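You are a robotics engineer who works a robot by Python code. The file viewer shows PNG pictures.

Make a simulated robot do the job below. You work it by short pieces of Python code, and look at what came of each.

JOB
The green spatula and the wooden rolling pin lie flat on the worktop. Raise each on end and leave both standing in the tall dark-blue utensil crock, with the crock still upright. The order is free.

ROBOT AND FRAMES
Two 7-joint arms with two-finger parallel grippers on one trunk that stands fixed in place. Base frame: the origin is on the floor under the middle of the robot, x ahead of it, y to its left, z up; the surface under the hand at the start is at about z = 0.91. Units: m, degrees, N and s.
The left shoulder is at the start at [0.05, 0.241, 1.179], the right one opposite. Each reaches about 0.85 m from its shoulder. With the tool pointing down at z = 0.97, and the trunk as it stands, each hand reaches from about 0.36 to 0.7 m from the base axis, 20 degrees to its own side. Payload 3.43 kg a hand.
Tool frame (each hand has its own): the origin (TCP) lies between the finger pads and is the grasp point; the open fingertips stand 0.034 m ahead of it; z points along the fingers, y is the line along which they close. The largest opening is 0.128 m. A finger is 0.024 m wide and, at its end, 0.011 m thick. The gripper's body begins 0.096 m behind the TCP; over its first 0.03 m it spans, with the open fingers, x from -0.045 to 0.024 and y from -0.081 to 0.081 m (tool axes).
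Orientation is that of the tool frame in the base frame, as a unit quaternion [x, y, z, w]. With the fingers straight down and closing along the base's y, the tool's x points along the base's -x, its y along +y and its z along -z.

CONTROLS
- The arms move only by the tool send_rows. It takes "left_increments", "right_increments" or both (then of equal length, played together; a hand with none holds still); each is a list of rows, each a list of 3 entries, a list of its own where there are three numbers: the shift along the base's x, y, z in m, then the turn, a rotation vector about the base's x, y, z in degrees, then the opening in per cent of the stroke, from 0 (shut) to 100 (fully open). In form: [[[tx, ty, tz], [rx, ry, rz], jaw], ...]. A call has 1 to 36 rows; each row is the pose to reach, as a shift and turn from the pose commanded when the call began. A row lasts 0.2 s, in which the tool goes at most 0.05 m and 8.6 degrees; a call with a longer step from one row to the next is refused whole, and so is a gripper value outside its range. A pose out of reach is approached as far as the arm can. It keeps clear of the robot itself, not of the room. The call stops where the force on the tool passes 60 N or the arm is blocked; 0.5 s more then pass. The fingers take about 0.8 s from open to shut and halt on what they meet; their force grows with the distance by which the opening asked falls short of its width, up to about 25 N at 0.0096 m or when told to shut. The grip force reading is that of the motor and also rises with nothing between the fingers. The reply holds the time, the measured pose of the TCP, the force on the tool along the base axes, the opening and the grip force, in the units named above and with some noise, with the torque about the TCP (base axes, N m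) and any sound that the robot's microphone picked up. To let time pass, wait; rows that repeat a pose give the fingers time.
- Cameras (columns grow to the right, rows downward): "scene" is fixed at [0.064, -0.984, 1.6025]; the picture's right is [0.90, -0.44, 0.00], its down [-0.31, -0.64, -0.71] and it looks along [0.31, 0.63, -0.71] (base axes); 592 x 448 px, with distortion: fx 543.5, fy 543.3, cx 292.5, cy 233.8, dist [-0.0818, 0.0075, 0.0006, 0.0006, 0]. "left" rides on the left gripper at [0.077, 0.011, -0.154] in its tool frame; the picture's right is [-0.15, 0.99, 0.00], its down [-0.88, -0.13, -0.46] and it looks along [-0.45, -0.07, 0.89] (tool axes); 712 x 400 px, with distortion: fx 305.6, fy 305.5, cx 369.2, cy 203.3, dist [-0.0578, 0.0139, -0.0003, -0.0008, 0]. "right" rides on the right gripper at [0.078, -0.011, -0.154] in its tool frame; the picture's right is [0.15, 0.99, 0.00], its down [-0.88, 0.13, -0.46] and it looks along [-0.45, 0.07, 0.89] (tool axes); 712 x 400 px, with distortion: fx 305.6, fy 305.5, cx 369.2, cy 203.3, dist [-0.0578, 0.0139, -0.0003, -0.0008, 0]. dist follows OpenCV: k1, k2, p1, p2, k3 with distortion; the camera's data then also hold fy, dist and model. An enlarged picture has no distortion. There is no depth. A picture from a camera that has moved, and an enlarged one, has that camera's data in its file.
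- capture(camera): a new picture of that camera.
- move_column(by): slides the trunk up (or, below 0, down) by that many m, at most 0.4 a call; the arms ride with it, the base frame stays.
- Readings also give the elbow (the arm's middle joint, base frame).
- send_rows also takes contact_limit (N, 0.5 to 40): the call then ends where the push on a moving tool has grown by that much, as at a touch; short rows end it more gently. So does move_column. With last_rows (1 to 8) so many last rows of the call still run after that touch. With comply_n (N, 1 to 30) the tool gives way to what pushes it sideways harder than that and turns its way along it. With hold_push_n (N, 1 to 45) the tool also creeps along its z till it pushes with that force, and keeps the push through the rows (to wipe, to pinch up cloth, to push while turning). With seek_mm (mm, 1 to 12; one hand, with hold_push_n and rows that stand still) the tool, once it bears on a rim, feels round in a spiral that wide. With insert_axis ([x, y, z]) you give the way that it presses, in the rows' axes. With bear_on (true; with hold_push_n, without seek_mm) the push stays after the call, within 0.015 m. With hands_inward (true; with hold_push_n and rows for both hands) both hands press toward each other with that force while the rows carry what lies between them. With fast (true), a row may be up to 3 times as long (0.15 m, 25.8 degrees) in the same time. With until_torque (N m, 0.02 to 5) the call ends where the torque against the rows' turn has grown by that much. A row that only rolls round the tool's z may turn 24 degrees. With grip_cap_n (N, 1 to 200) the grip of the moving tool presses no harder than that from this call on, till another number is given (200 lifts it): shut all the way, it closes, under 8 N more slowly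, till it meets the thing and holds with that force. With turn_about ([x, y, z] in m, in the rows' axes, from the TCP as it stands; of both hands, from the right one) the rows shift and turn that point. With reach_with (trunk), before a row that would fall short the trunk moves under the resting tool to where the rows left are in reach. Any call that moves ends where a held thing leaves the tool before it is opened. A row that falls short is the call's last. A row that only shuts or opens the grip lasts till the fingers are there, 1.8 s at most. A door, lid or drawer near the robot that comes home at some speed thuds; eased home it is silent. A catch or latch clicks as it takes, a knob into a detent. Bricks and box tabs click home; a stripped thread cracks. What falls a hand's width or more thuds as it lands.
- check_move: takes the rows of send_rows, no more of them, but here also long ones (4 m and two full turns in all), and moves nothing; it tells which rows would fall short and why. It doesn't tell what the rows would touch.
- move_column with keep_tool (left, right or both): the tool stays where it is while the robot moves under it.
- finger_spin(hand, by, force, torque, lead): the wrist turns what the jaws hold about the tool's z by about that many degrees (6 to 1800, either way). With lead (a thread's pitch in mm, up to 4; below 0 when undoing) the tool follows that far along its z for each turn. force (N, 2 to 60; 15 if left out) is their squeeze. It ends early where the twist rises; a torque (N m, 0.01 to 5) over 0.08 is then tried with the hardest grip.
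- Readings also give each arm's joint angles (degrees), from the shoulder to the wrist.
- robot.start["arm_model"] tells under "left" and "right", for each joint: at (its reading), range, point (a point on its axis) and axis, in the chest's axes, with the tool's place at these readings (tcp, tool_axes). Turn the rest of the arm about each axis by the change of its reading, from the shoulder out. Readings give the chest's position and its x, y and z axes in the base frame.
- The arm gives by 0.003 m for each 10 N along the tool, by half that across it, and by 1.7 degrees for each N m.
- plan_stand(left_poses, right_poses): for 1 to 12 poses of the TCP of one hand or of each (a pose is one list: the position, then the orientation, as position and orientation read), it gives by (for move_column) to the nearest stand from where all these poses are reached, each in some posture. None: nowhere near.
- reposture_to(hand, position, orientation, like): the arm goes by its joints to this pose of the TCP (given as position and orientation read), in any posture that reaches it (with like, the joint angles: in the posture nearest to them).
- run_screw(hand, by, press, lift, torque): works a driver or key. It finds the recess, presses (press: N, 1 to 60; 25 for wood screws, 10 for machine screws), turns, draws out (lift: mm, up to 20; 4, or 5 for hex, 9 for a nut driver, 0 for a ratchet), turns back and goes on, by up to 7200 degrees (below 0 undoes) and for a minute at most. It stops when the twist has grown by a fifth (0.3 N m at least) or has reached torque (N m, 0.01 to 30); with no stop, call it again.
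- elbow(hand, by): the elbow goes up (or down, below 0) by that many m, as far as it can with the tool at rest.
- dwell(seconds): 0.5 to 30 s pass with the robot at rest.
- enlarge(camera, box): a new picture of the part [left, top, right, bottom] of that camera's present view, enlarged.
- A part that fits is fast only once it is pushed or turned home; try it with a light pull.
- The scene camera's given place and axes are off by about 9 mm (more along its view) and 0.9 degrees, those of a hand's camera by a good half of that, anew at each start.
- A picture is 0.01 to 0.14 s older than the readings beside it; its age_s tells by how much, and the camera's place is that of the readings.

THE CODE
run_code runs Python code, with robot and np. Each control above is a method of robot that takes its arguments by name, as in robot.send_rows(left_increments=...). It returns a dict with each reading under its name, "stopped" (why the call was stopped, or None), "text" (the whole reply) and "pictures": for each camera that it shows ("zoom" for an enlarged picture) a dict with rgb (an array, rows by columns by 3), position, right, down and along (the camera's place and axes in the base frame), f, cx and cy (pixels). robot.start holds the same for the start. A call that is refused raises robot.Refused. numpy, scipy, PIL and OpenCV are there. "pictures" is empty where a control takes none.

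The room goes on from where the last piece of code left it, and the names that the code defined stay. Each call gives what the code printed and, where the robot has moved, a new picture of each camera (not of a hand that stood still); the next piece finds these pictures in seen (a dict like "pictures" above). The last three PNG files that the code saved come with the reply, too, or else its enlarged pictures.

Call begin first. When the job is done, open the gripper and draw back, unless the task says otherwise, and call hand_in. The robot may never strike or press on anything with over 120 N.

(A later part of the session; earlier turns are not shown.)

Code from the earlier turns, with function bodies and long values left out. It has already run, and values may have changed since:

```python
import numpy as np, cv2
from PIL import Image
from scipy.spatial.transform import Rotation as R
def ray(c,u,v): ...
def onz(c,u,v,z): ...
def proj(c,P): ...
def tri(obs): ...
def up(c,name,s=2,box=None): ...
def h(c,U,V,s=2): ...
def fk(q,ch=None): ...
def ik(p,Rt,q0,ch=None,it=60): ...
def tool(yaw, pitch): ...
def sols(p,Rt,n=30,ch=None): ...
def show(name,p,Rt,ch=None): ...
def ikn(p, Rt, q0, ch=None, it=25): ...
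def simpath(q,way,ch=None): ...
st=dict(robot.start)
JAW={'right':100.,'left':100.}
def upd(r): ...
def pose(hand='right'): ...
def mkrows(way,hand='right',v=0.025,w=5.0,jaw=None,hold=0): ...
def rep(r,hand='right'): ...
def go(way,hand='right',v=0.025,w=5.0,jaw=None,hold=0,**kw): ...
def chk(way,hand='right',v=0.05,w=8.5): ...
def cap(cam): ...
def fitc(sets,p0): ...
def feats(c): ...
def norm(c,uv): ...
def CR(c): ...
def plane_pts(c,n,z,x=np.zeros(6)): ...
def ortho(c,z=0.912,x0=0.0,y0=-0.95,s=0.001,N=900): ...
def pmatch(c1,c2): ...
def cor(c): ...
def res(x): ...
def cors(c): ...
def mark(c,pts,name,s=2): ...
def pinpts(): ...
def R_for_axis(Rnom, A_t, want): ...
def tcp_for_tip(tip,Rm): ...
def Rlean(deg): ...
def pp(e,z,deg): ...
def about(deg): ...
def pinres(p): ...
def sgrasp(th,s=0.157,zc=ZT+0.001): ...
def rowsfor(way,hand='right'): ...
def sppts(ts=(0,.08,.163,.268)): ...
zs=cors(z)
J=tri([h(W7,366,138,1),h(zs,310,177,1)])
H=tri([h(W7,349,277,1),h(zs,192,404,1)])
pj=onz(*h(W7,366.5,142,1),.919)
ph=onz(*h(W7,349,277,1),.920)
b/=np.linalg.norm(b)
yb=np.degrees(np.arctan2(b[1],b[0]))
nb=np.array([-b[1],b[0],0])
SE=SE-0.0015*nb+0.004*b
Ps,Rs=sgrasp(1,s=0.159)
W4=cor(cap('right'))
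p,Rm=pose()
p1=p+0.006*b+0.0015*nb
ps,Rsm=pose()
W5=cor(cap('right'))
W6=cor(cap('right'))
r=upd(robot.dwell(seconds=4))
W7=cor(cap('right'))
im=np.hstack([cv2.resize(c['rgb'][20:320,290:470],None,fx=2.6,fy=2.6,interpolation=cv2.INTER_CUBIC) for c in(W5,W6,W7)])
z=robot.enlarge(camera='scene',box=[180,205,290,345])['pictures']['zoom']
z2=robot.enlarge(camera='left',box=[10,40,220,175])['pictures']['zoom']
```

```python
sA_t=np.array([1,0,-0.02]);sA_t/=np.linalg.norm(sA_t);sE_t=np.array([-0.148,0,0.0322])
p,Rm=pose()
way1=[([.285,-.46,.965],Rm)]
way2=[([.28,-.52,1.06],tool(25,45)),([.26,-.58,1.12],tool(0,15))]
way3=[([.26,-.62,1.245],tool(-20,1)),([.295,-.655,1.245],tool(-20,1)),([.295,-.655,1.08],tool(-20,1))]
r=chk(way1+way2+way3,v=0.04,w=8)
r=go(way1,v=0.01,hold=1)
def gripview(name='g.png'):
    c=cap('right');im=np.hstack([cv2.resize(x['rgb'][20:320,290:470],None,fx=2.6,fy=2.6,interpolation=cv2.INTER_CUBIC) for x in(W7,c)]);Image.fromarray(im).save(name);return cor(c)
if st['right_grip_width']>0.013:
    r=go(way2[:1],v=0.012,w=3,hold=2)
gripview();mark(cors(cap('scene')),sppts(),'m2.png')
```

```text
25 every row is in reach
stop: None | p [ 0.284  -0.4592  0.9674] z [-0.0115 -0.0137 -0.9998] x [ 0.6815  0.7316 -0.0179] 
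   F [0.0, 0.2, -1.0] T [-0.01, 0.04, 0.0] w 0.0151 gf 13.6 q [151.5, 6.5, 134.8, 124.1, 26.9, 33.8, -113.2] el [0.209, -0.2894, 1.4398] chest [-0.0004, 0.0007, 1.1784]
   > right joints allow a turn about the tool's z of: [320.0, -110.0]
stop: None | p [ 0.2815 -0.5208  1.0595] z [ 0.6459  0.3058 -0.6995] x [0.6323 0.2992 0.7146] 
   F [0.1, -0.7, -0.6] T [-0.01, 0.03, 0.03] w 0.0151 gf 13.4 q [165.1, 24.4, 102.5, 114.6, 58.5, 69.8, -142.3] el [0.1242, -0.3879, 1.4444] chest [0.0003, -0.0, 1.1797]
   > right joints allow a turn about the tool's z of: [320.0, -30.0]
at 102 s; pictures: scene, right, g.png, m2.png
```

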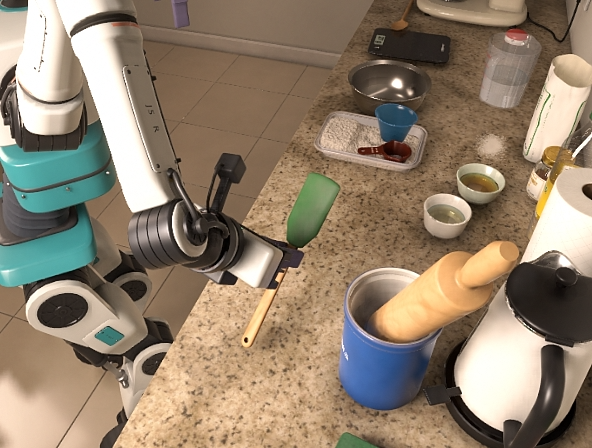

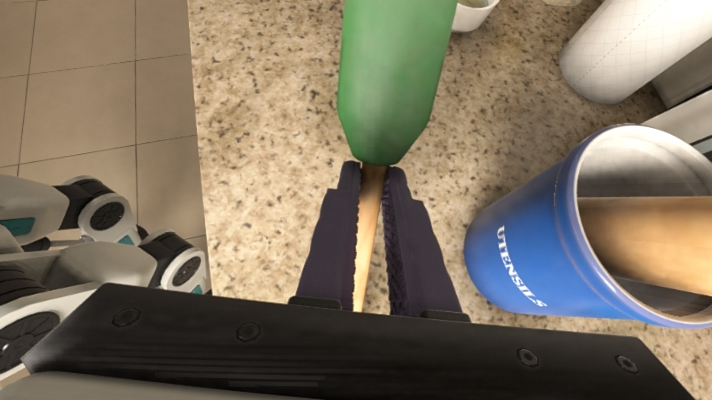

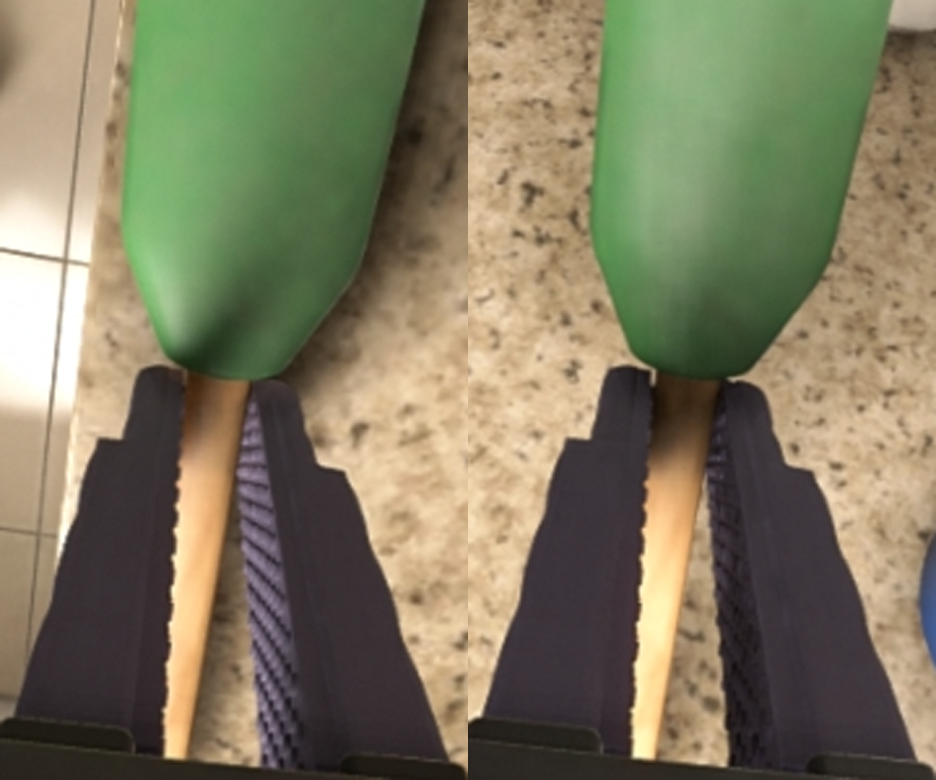

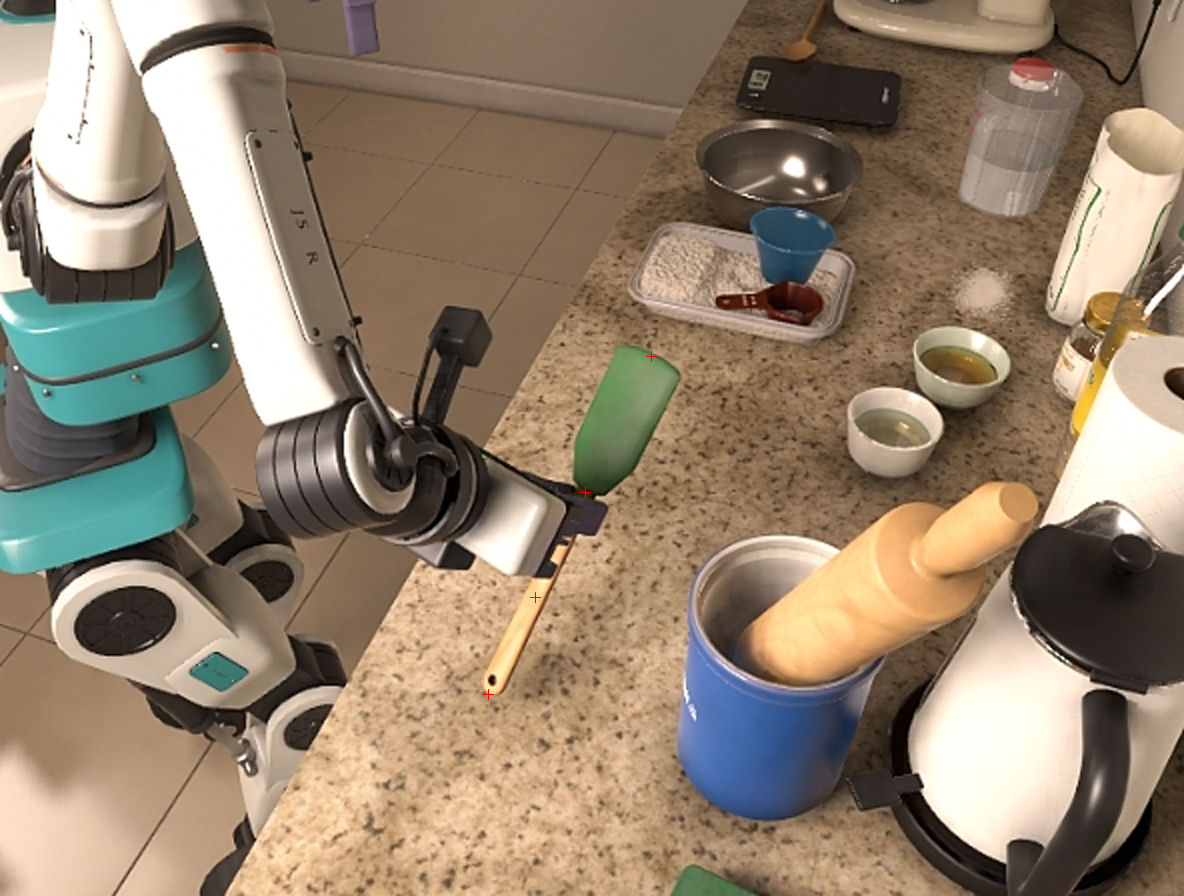

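```python
Sa=cors(cap('scene'));pa=pose()
za=cors(robot.enlarge(camera='scene',box=[225,315,275,365])['pictures']['zoom'])
Ru=R_for_axis(tool(-15,1),sA_t,[0,0,1])
r=go([([.25,-.565,1.10],tool(0,15)),([.235,-.595,1.12],Ru)],v=0.012,w=3,hold=2)
gripview();Sb=cors(cap('scene'));pb=pose();mark(Sb,sppts(),'m2.png')
u,v=proj(Sb,sppts()[0])[0]
zb=cors(robot.enlarge(camera='scene',box=[int(u-25),int(v-35),int(u+25),int(v+15)])['pictures']['zoom'])
Image.fromarray(np.hstack([za['rgb'],zb['rgb']])).save('m3.png');print(za['rgb'].shape)
print(proj(za,pa[0]+pa[1]@sE_t),proj(zb,pb[0]+pb[1]@sE_t))
```

```text
stop: None | p [ 0.234  -0.5955  1.1187] z [ 0.9649 -0.2607 -0.0309] x [ 0.028  -0.0151  0.9995] 
   F [0.1, -0.2, -0.1] T [-0.01, 0.05, 0.0] w 0.0151 gf 13.4 q [161.6, 39.7, 84.6, 128.9, 105.6, 106.6, -162.1] el [0.1193, -0.4541, 1.3937] chest [0.0004, 0.0003, 1.1783]
   > right joints allow a turn about the tool's z of: [330.0, -10.0]
(450, 592, 3)
[[242.3956 284.1122]] [[304.2113 319.1731]]
at 106 s; pictures: scene, right, g.png, m2.png, m3.png
```

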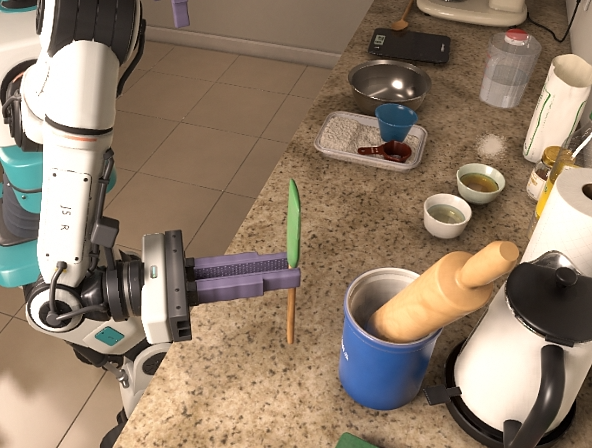

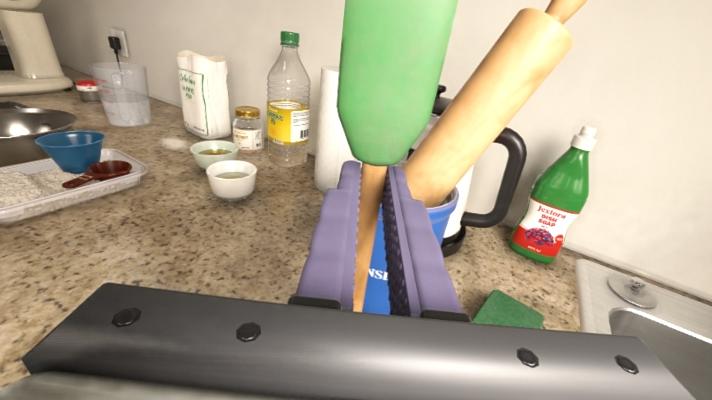

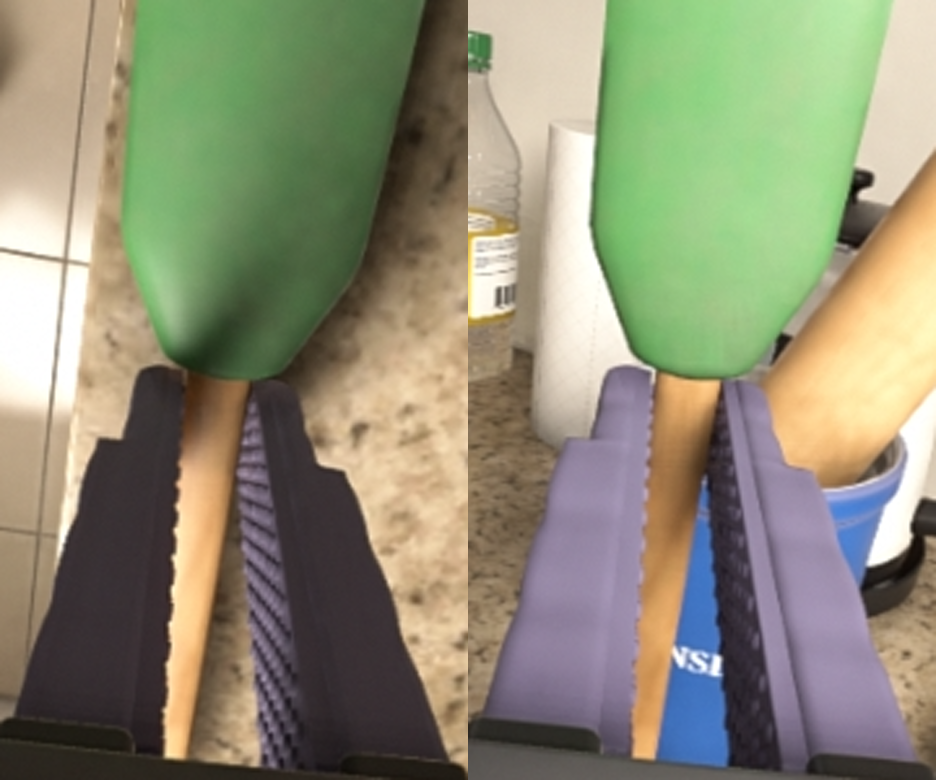

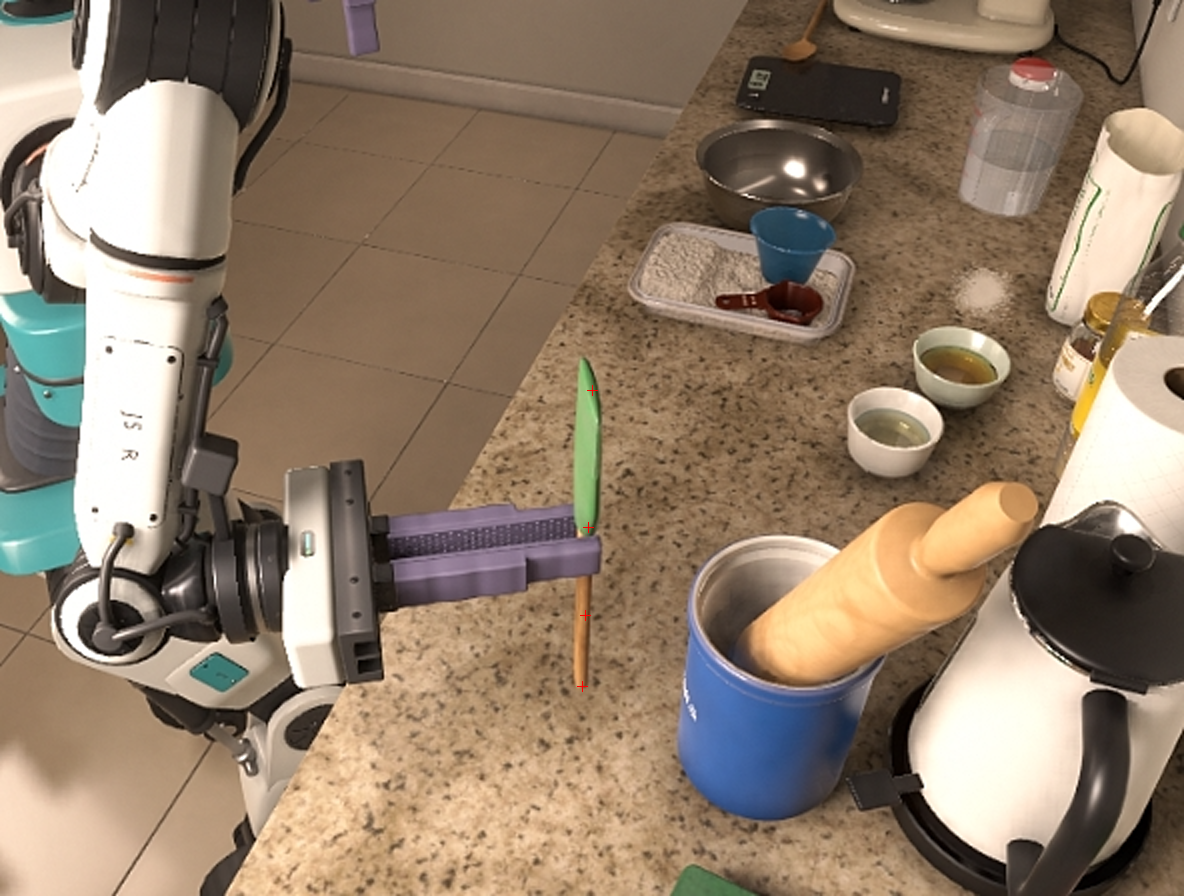

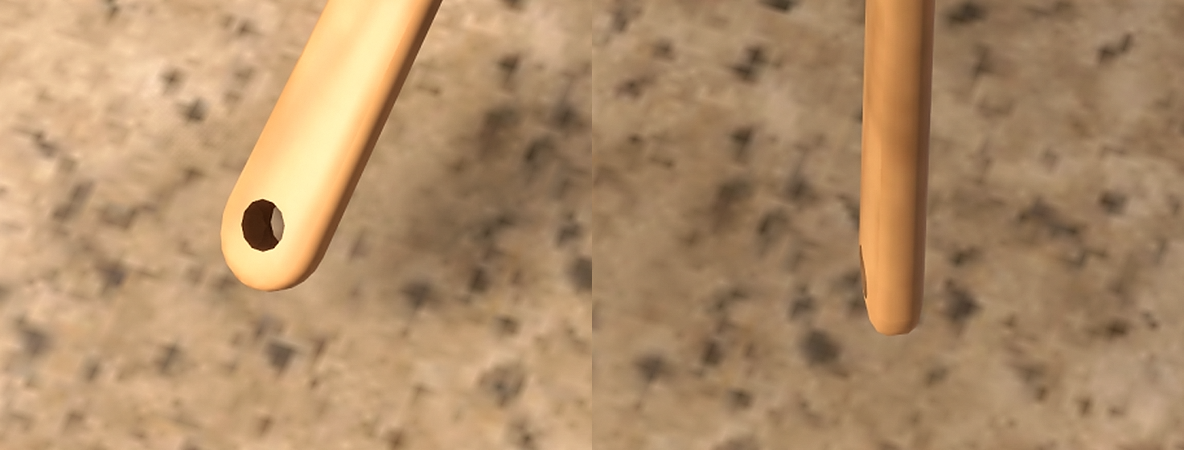

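```python
sE_t=np.array([-0.148,0,0.0313]);sA_t=np.array([1,0,-0.017]);sA_t/=np.linalg.norm(sA_t)
CK=np.array([0.3675,-0.670])
Ru=R_for_axis(tool(-20,1),sA_t,[0,0,1])
gap=CK+0.0415*np.array([np.cos(np.radians(162)),np.sin(np.radians(162))]);print(gap)
def sp(z,xy=None,Rm=None):
    Rm=Ru if Rm is None else Rm;xy=gap if xy is None else xy
    return (np.array([*xy,z])-Rm@sE_t,Rm)
way=[([.24,-.605,1.245],Ru),sp(1.095)]
r=chk(way+[sp(0.935)],v=0.012,w=3)
if 'every row is in reach' in r['text']:
    r=go(way,v=0.012,w=3,hold=2)
    g=gripview();Sb=cors(cap('scene'));mark(Sb,sppts(),'m2.png')
    zb=cors(robot.enlarge(camera='scene',box=[325,230,455,360])['pictures']['zoom'])
    ring=[[*(CK+.055*np.array([np.cos(t),np.sin(t)])),1.072] for t in np.linspace(0,6.28,24)]
    mark(zb,ring+[[*gap,z] for z in(1.095,1.072,1.0,.924)]+sppts()[:1],'m3.png')
```

```text
[ 0.328  -0.6572]
32 every row is in reach
stop: None | p [ 0.3004 -0.6467  1.2435] z [ 0.9379 -0.3467 -0.0137] x [ 0.0142 -0.0011  0.9999] 
   F [-0.3, 0.3, -0.8] T [0.0, 0.03, -0.02] w 0.0151 gf 13.6 q [153.4, 17.6, 89.1, 121.8, 121.6, 95.5, -132.8] el [0.1775, -0.3555, 1.4389] chest [0.0003, 0.0003, 1.1788]
   > right joints allow a turn about the tool's z of: [310.0, -50.0]
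at 110 s; pictures: scene, right, g.png, m2.png, m3.png
```

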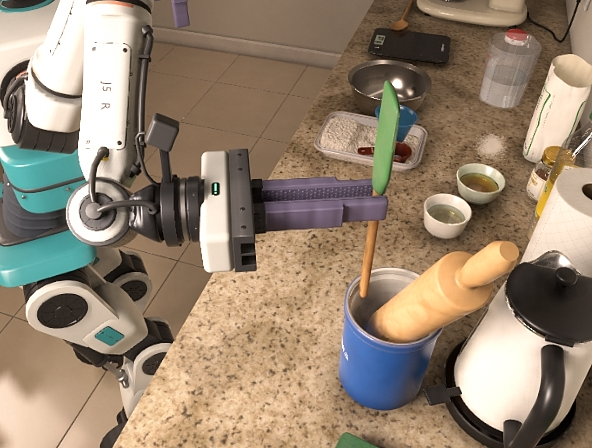

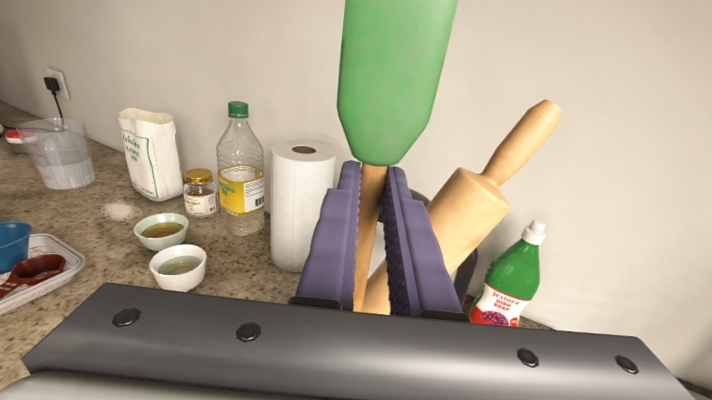

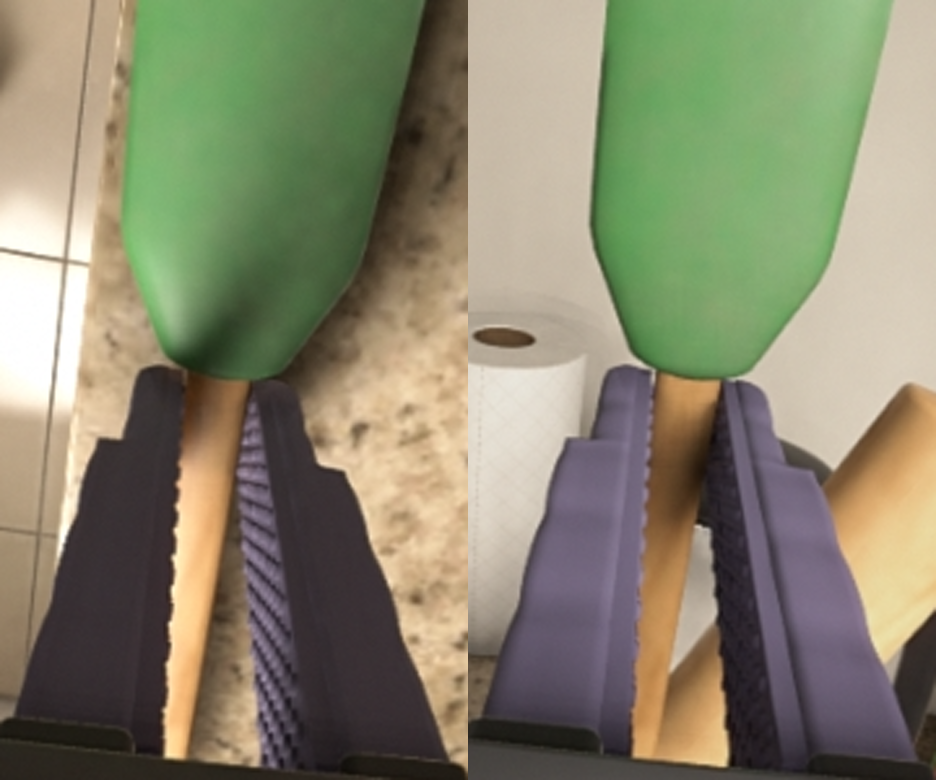

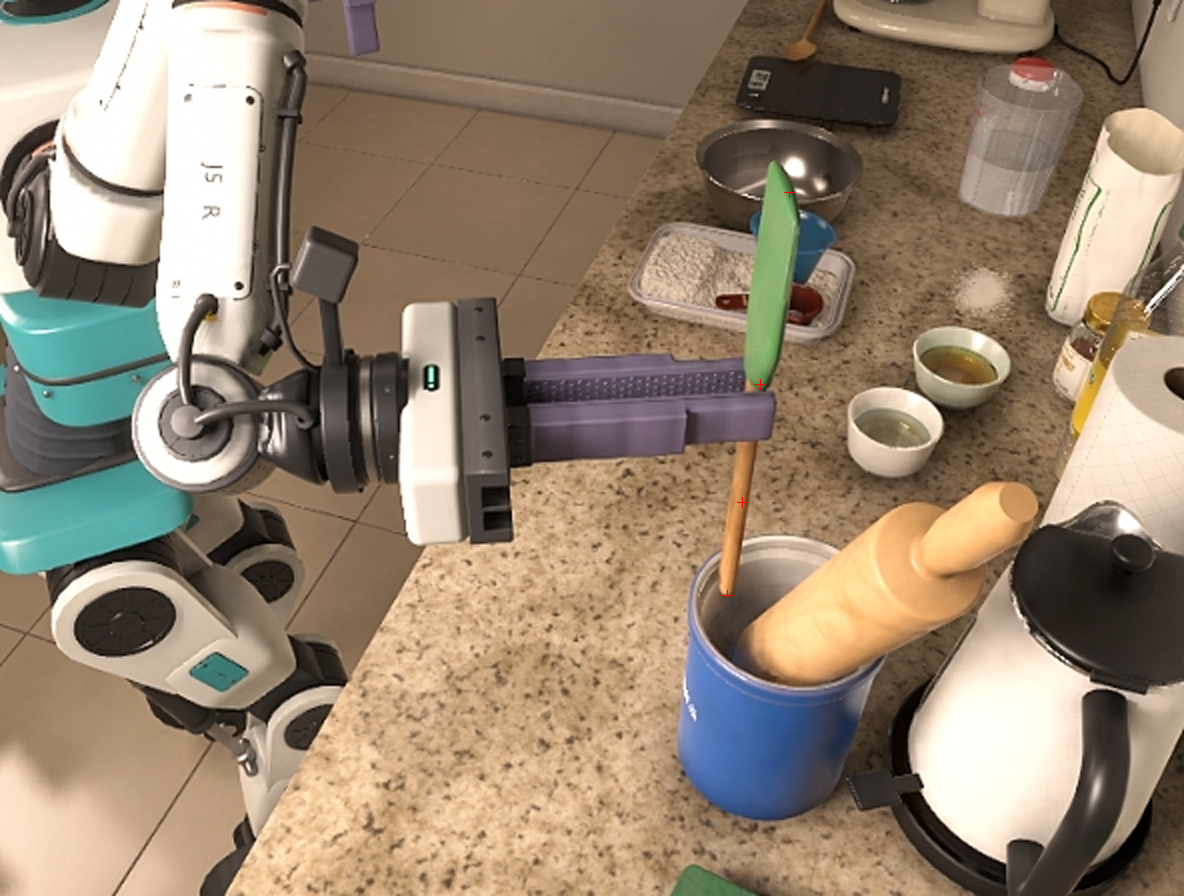

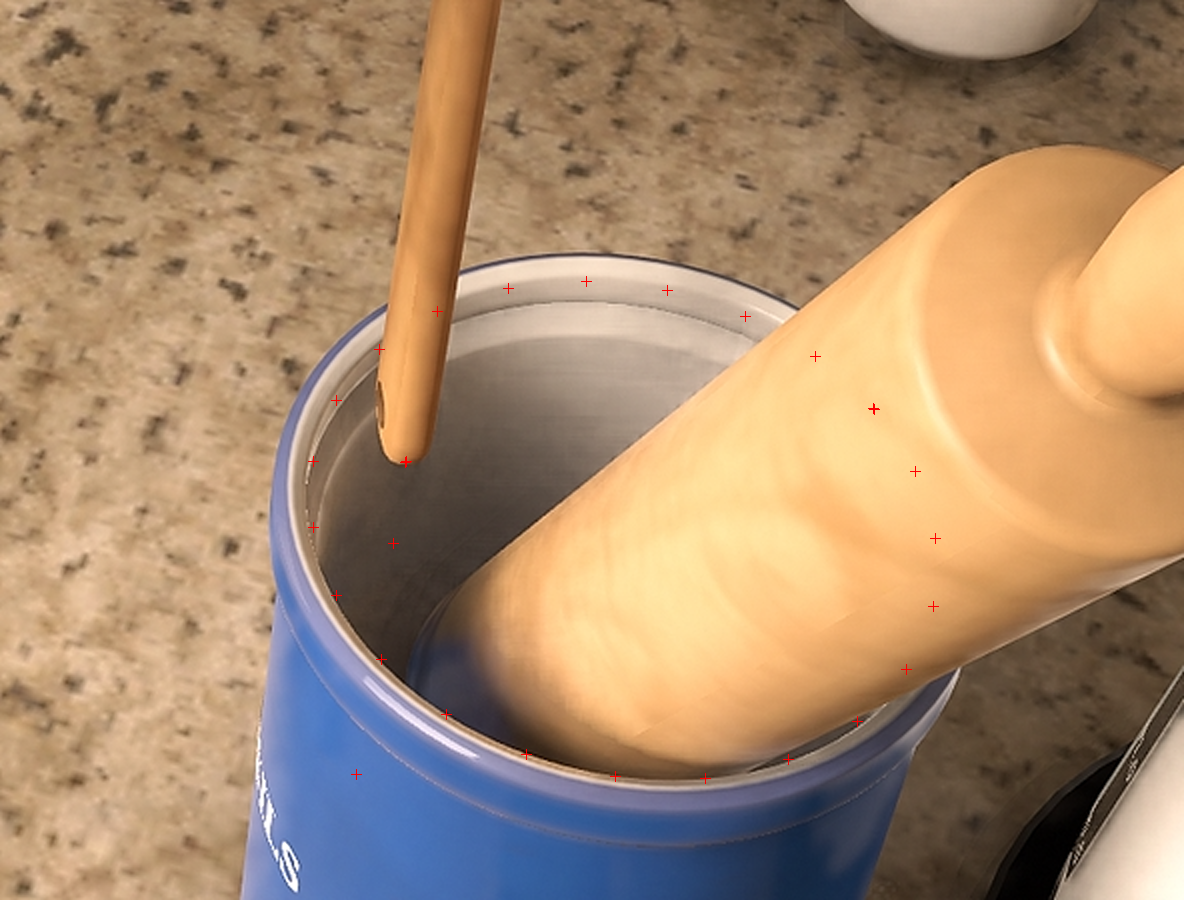

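```python
gap=CK+0.043*np.array([np.cos(np.radians(162)),np.sin(np.radians(162))])
r=go([sp(1.07),sp(1.01)],v=0.005,hold=1,contact_limit=2.5)
print(sppts()[0])
zb=cors(robot.enlarge(camera='scene',box=[325,230,455,360])['pictures']['zoom']);mark(zb,[[*gap,z] for z in(1.0,.924)]+sppts()[:2],'m3.png')
g=gripview()
```

```text
stop: None | p [ 0.3014 -0.6462  1.1591] z [ 0.9418 -0.336  -0.0151] x [ 0.0156 -0.0013  0.9999] 
   F [0.4, -0.1, -0.7] T [0.0, 0.03, 0.01] w 0.0151 gf 13.5 q [149.1, 30.1, 96.7, 122.9, 125.2, 100.7, -146.2] el [0.1871, -0.4139, 1.3981] chest [0.0003, 0.0004, 1.1788]
   > right joints allow a turn about the tool's z of: [320.0, -40.0]
[ 0.3286 -0.6565  1.0106]
at 115 s; pictures: scene, right, m3.png, g.png
```

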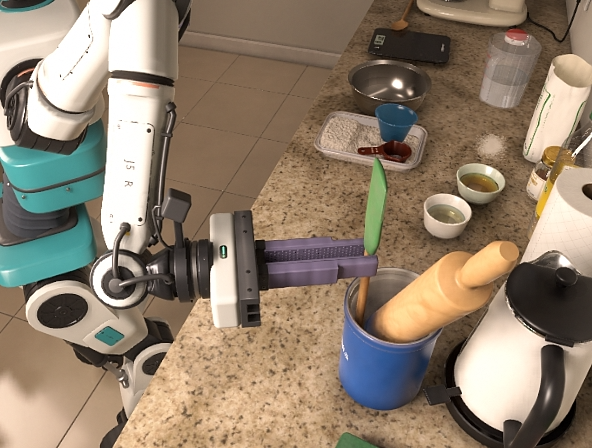

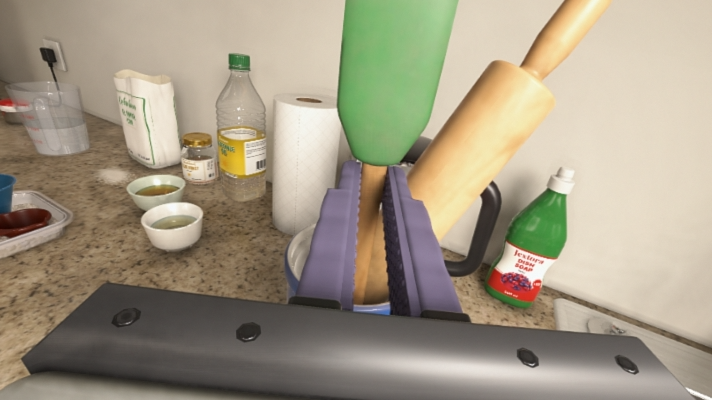

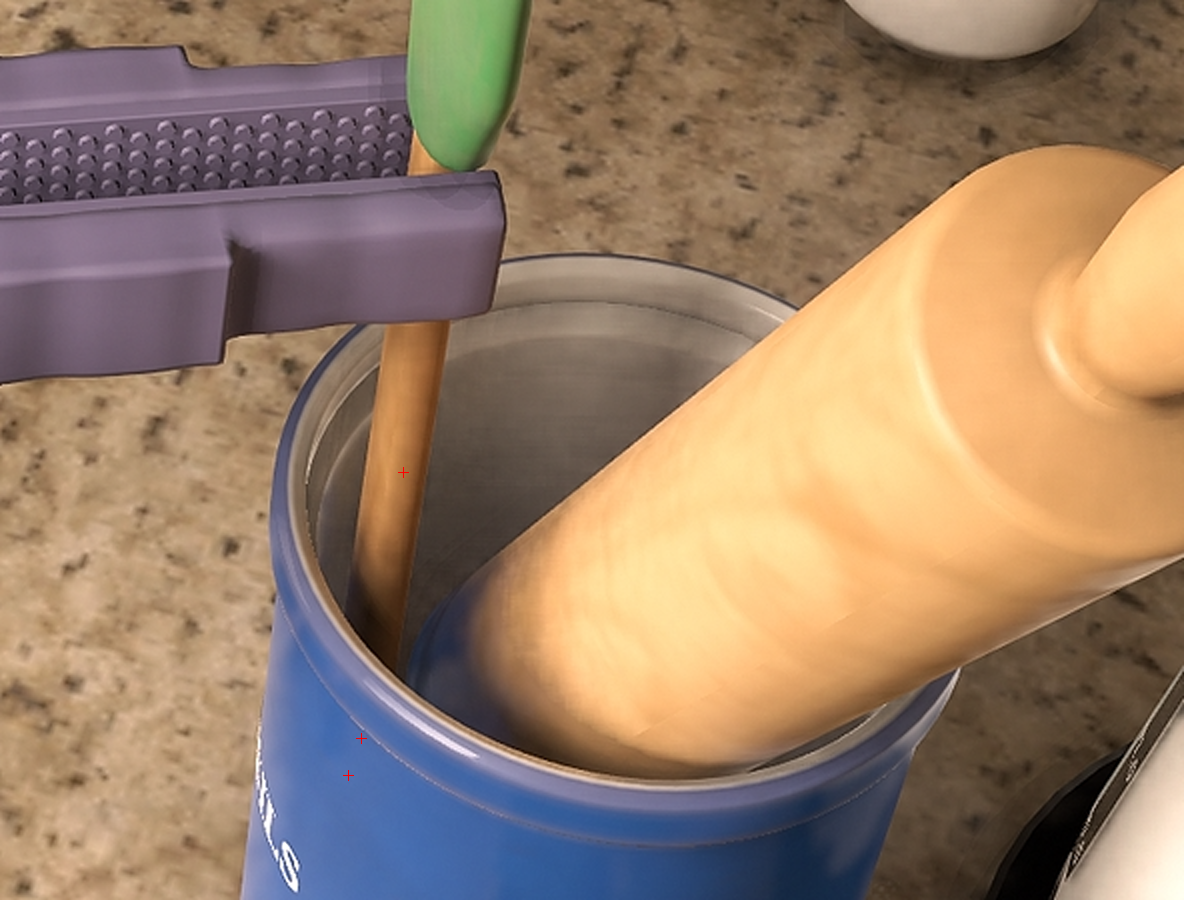

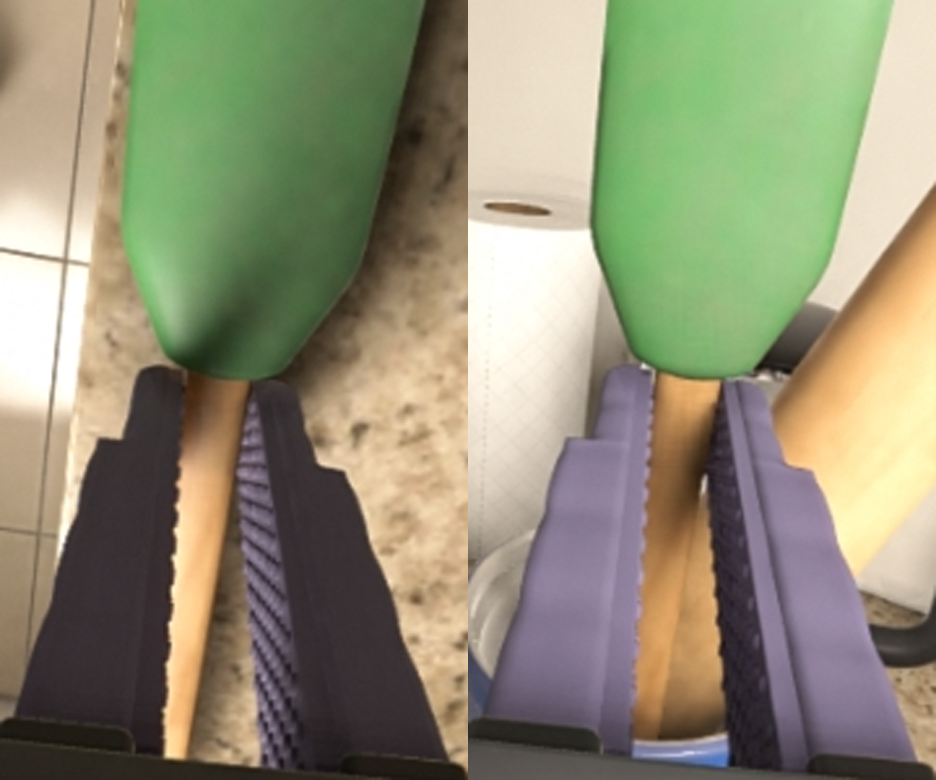

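```python
p,Rm=pose()
r=go([(p+[-.002,.0005,-.01],Rm),(np.array([p[0]-.002,p[1]+.0005,1.094]),Rm)],v=0.003,hold=2,contact_limit=2.5)
print(sppts()[0])
zb=cors(robot.enlarge(camera='scene',box=[315,220,455,360])['pictures']['zoom']);mark(zb,sppts()[:3],'m3.png')
g=gripview()
```

```text
stop: None | p [ 0.2977 -0.6473  1.0944] z [ 0.9419 -0.3357 -0.0137] x [ 0.0142 -0.001   0.9999] 
   F [0.5, -0.1, -0.5] T [0.02, 0.0, -0.02] w 0.0151 gf 13.3 q [145.9, 41.0, 103.5, 120.7, 126.4, 102.9, -156.0] el [0.1785, -0.4594, 1.3607] chest [0.0003, 0.0004, 1.1787]
   > right joints allow a turn about the tool's z of: [330.0, -20.0]
[ 0.3251 -0.6577  0.946 ]
at 120 s; pictures: scene, right, m3.png, g.png
```

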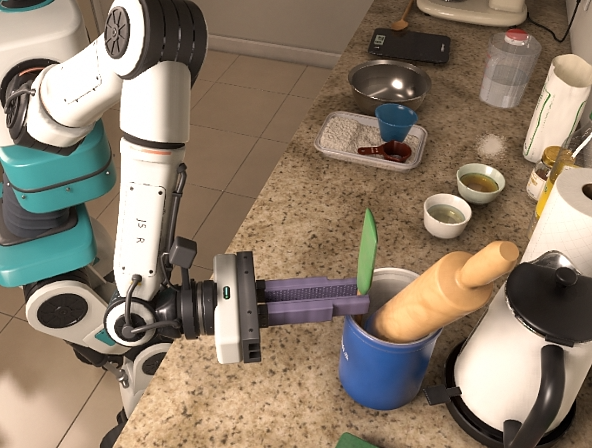

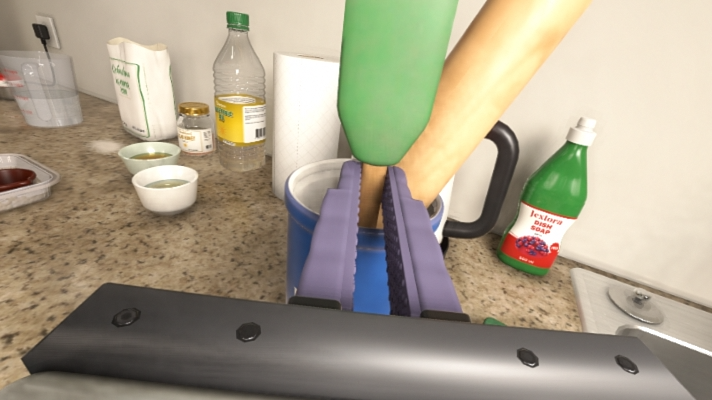

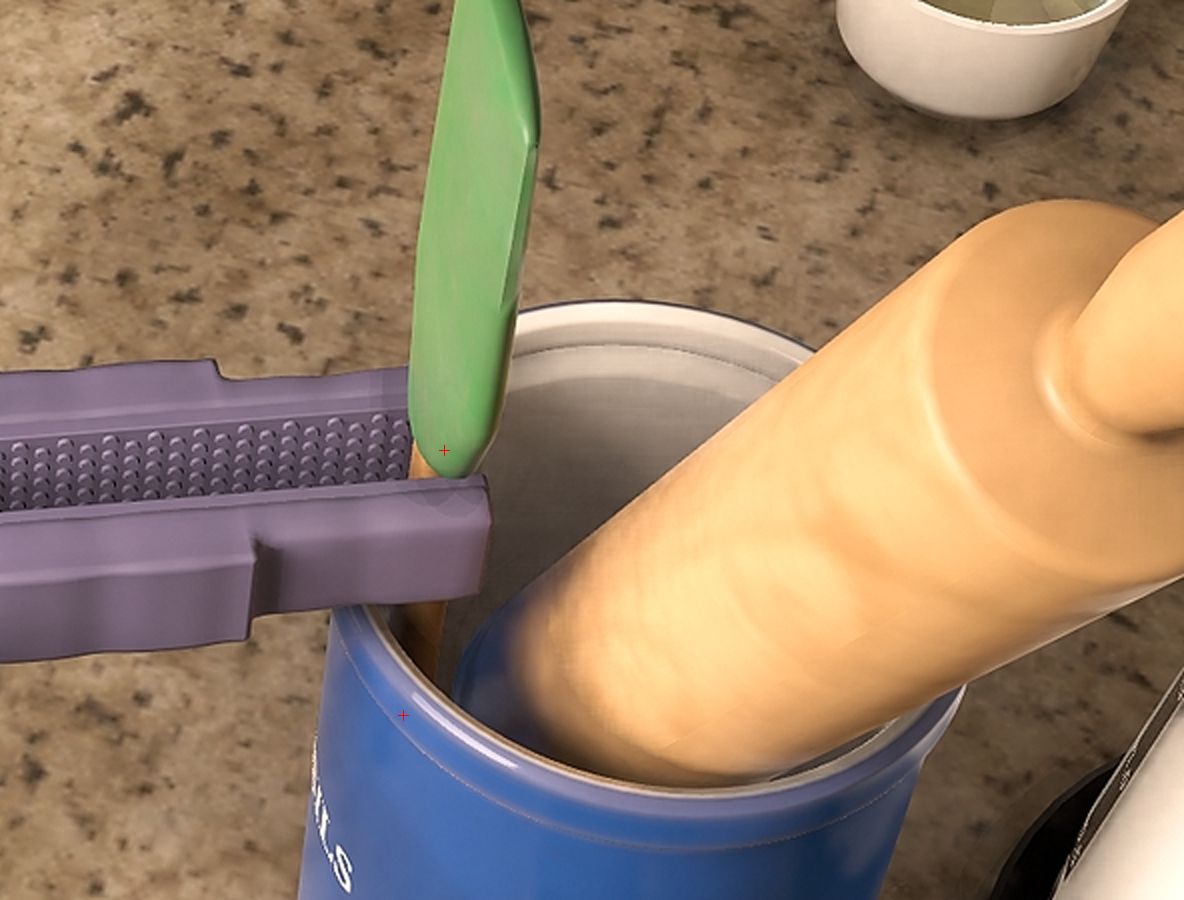

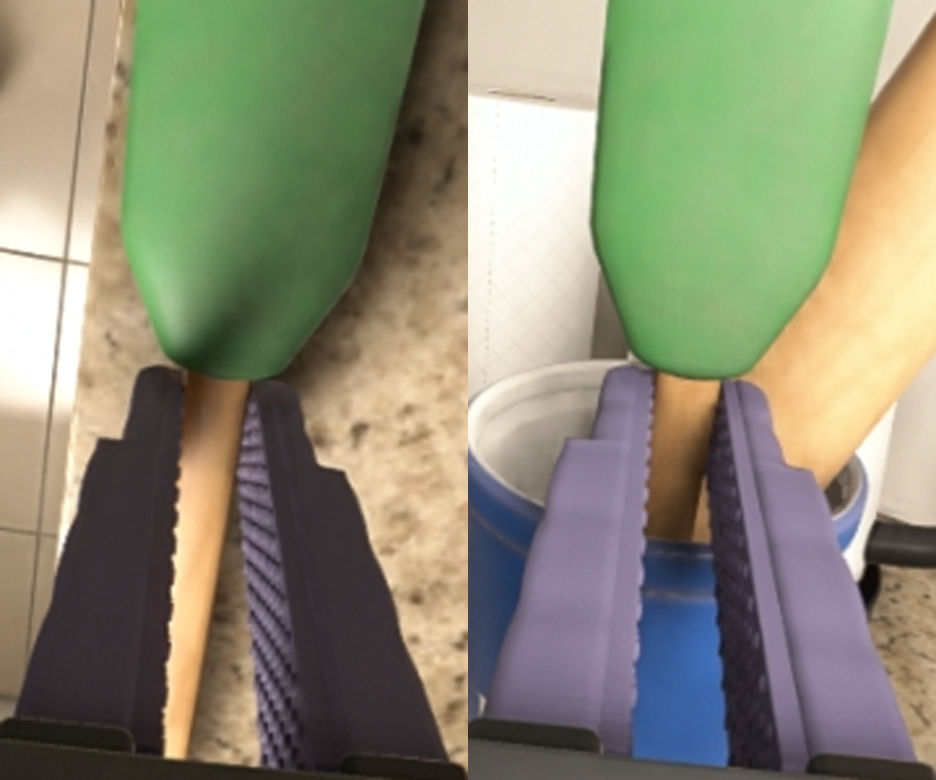

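```python
p,Rm=pose();e=sppts()[0]
tang=np.array([Rm[1,2],-Rm[0,2],0]);tang/=np.linalg.norm(tang);print(tang)   # along the wall, the way the pin leans
Q=R.from_rotvec(np.cross([0,0,1.],tang)*np.radians(4)).as_matrix()
e2=e-0.002*tang+np.array([0.001,0,-0.005])
r=go([(e2-Q@Rm@sE_t,Q@Rm)],v=0.0015,w=0.7,hold=2,contact_limit=2.5)
print(sppts()[0])
p,Rm=pose()
rows=[[[0,0,0],[0,0,0],float(j)] for j in (12,15,15,18,18,21,21,24,24,27,27,30,30,33,33,33,33,33)]
r=upd(robot.send_rows(right_increments=rows));JAW['right']=33.;rep(r)
zb=cors(robot.enlarge(camera='scene',box=[315,200,475,380])['pictures']['zoom']);up(zb,'m3.png')
```

```text
[-0.3358 -0.9419  0.    ]
stop: None | p [ 0.2973 -0.6529  1.0889] z [ 0.9424 -0.334  -0.019 ] x [-0.005  -0.0708  0.9975] 
   F [0.3, -0.5, -0.2] T [0.03, 0.05, 0.01] w 0.0151 gf 13.3 q [146.4, 42.5, 103.5, 118.8, 125.7, 102.0, -151.9] el [0.1754, -0.4665, 1.3564] chest [0.0003, 0.0003, 1.1787]
   > right joints allow a turn about the tool's z of: [330.0, -30.0]
[ 0.3275 -0.6529  0.9407]
stop: None | p [ 0.2971 -0.6531  1.0892] z [ 0.9405 -0.3396 -0.015 ] x [-0.0094 -0.0701  0.9975] 
   F [0.0, -0.1, 0.5] T [0.0, 0.01, 0.0] w 0.0426 gf 0.9 q [146.4, 42.6, 103.5, 118.8, 125.7, 102.1, -152.0] el [0.1754, -0.4665, 1.3564] chest [0.0003, 0.0003, 1.1787]
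   > right joints allow a turn about the tool's z of: [330.0, -30.0]
at 127 s; pictures: scene, right, m3.png
```

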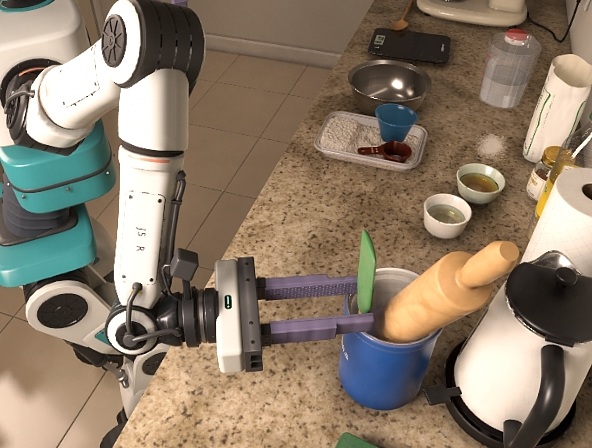

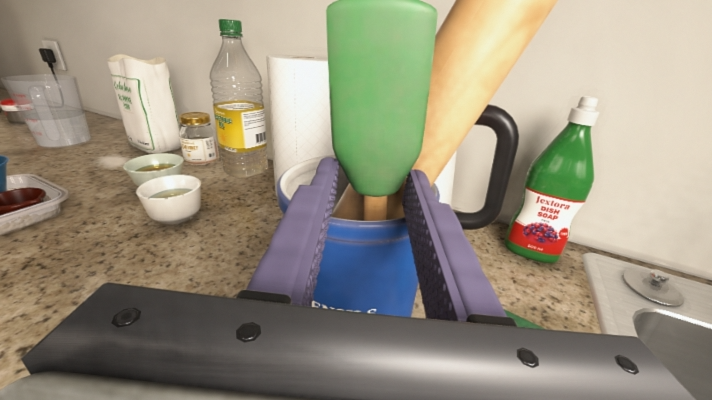

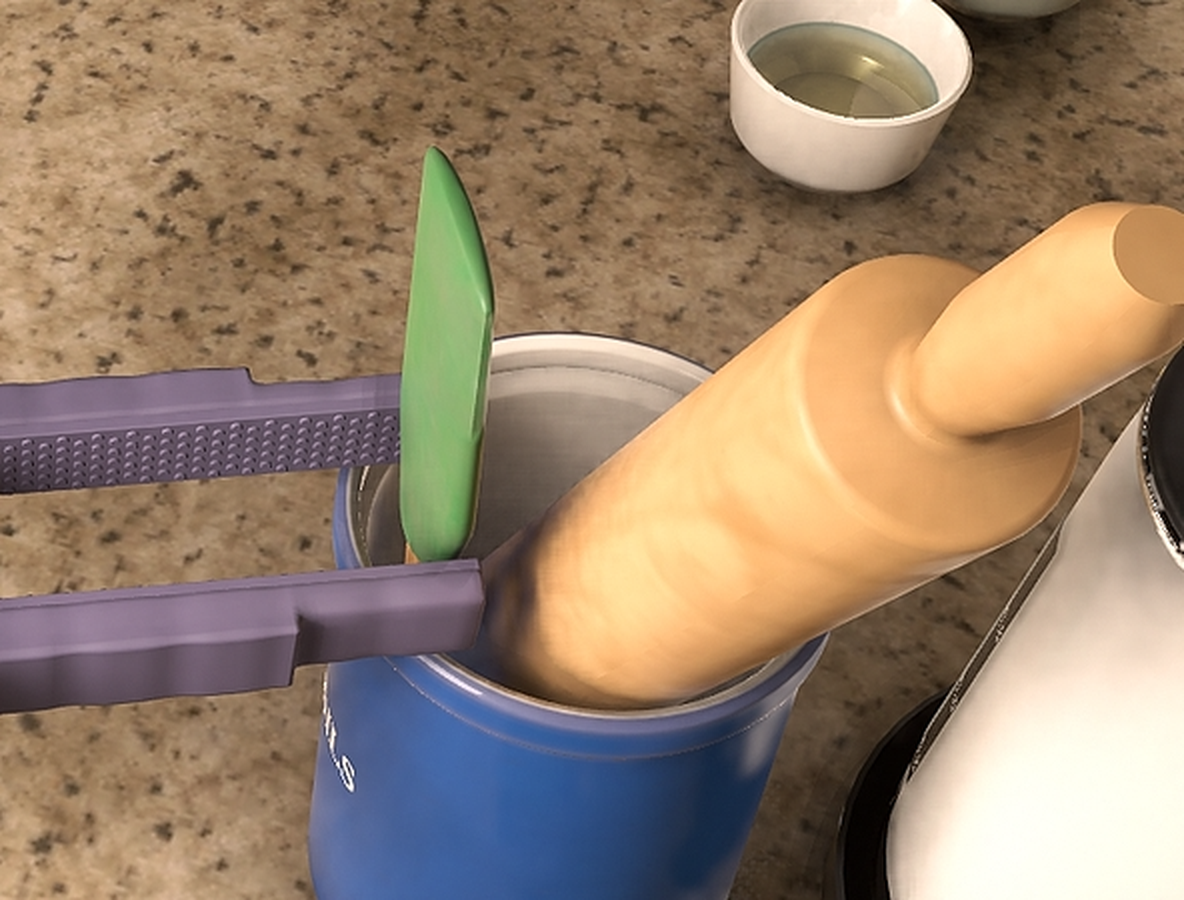

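```python
p,Rm=pose()
r=go([(None,None)],jaw=43,hold=4)
Wq=cap('right');up(Wq,'m1.png')
r=go([(p-0.02*Rm[:,2]+[0,0,.002],Rm)],v=0.003,hold=1,contact_limit=3)
r=go([(p-0.05*Rm[:,2]+[0,0,.03],Rm)],v=0.01,hold=1)
r=upd(robot.dwell(seconds=2));rep(r)
zb=cors(robot.enlarge(camera='scene',box=[315,200,535,420])['pictures']['zoom']);up(zb,'m3.png')
```

```text
stop: None | p [ 0.2971 -0.6531  1.0892] z [ 0.9405 -0.3396 -0.015 ] x [-0.0094 -0.0701  0.9975] 
   F [0.4, 0.7, 0.0] T [0.01, 0.01, 0.0] w 0.0545 gf 0.0 q [146.4, 42.6, 103.5, 118.8, 125.7, 102.1, -152.0] el [0.1754, -0.4665, 1.3564] chest [0.0003, 0.0004, 1.1787]
   > right joints allow a turn about the tool's z of: [330.0, -30.0]
stop: None | p [ 0.278  -0.6473  1.0905] z [ 0.9405 -0.3396 -0.015 ] x [-0.0094 -0.0701  0.9975] 
   F [-0.2, -0.7, -0.1] T [0.02, 0.0, 0.01] w 0.0545 gf 0.0 q [146.5, 43.1, 100.4, 120.6, 124.0, 105.5, -152.4] el [0.1718, -0.4668, 1.3554] chest [0.0003, 0.0004, 1.1787]
   > right joints allow a turn about the tool's z of: [330.0, -20.0]
stop: None | p [ 0.2512 -0.6361  1.1222] z [ 0.9415 -0.3367 -0.0163] x [-0.0079 -0.0703  0.9975] 
   F [-0.4, -0.4, 0.3] T [0.01, -0.04, -0.02] w 0.0545 gf 0.0 q [148.6, 39.7, 91.8, 124.4, 120.0, 110.2, -149.6] el [0.1683, -0.4546, 1.3704] chest [0.0003, 0.0004, 1.1791]
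   > right joints allow a turn about the tool's z of: [320.0, -20.0]
stop: None | p [ 0.2513 -0.6363  1.122 ] z [ 0.9409 -0.3383 -0.0147] x [-0.0091 -0.0687  0.9976] 
   F [-0.1, -0.4, 0.4] T [-0.01, 0.01, 0.0] w 0.0545 gf 0.0 q [148.6, 39.8, 91.9, 124.3, 120.0, 110.2, -149.7] el [0.1683, -0.4546, 1.3704] chest [0.0003, 0.0004, 1.1791]
at 134 s; pictures: scene, right, m1.png, m3.png
```

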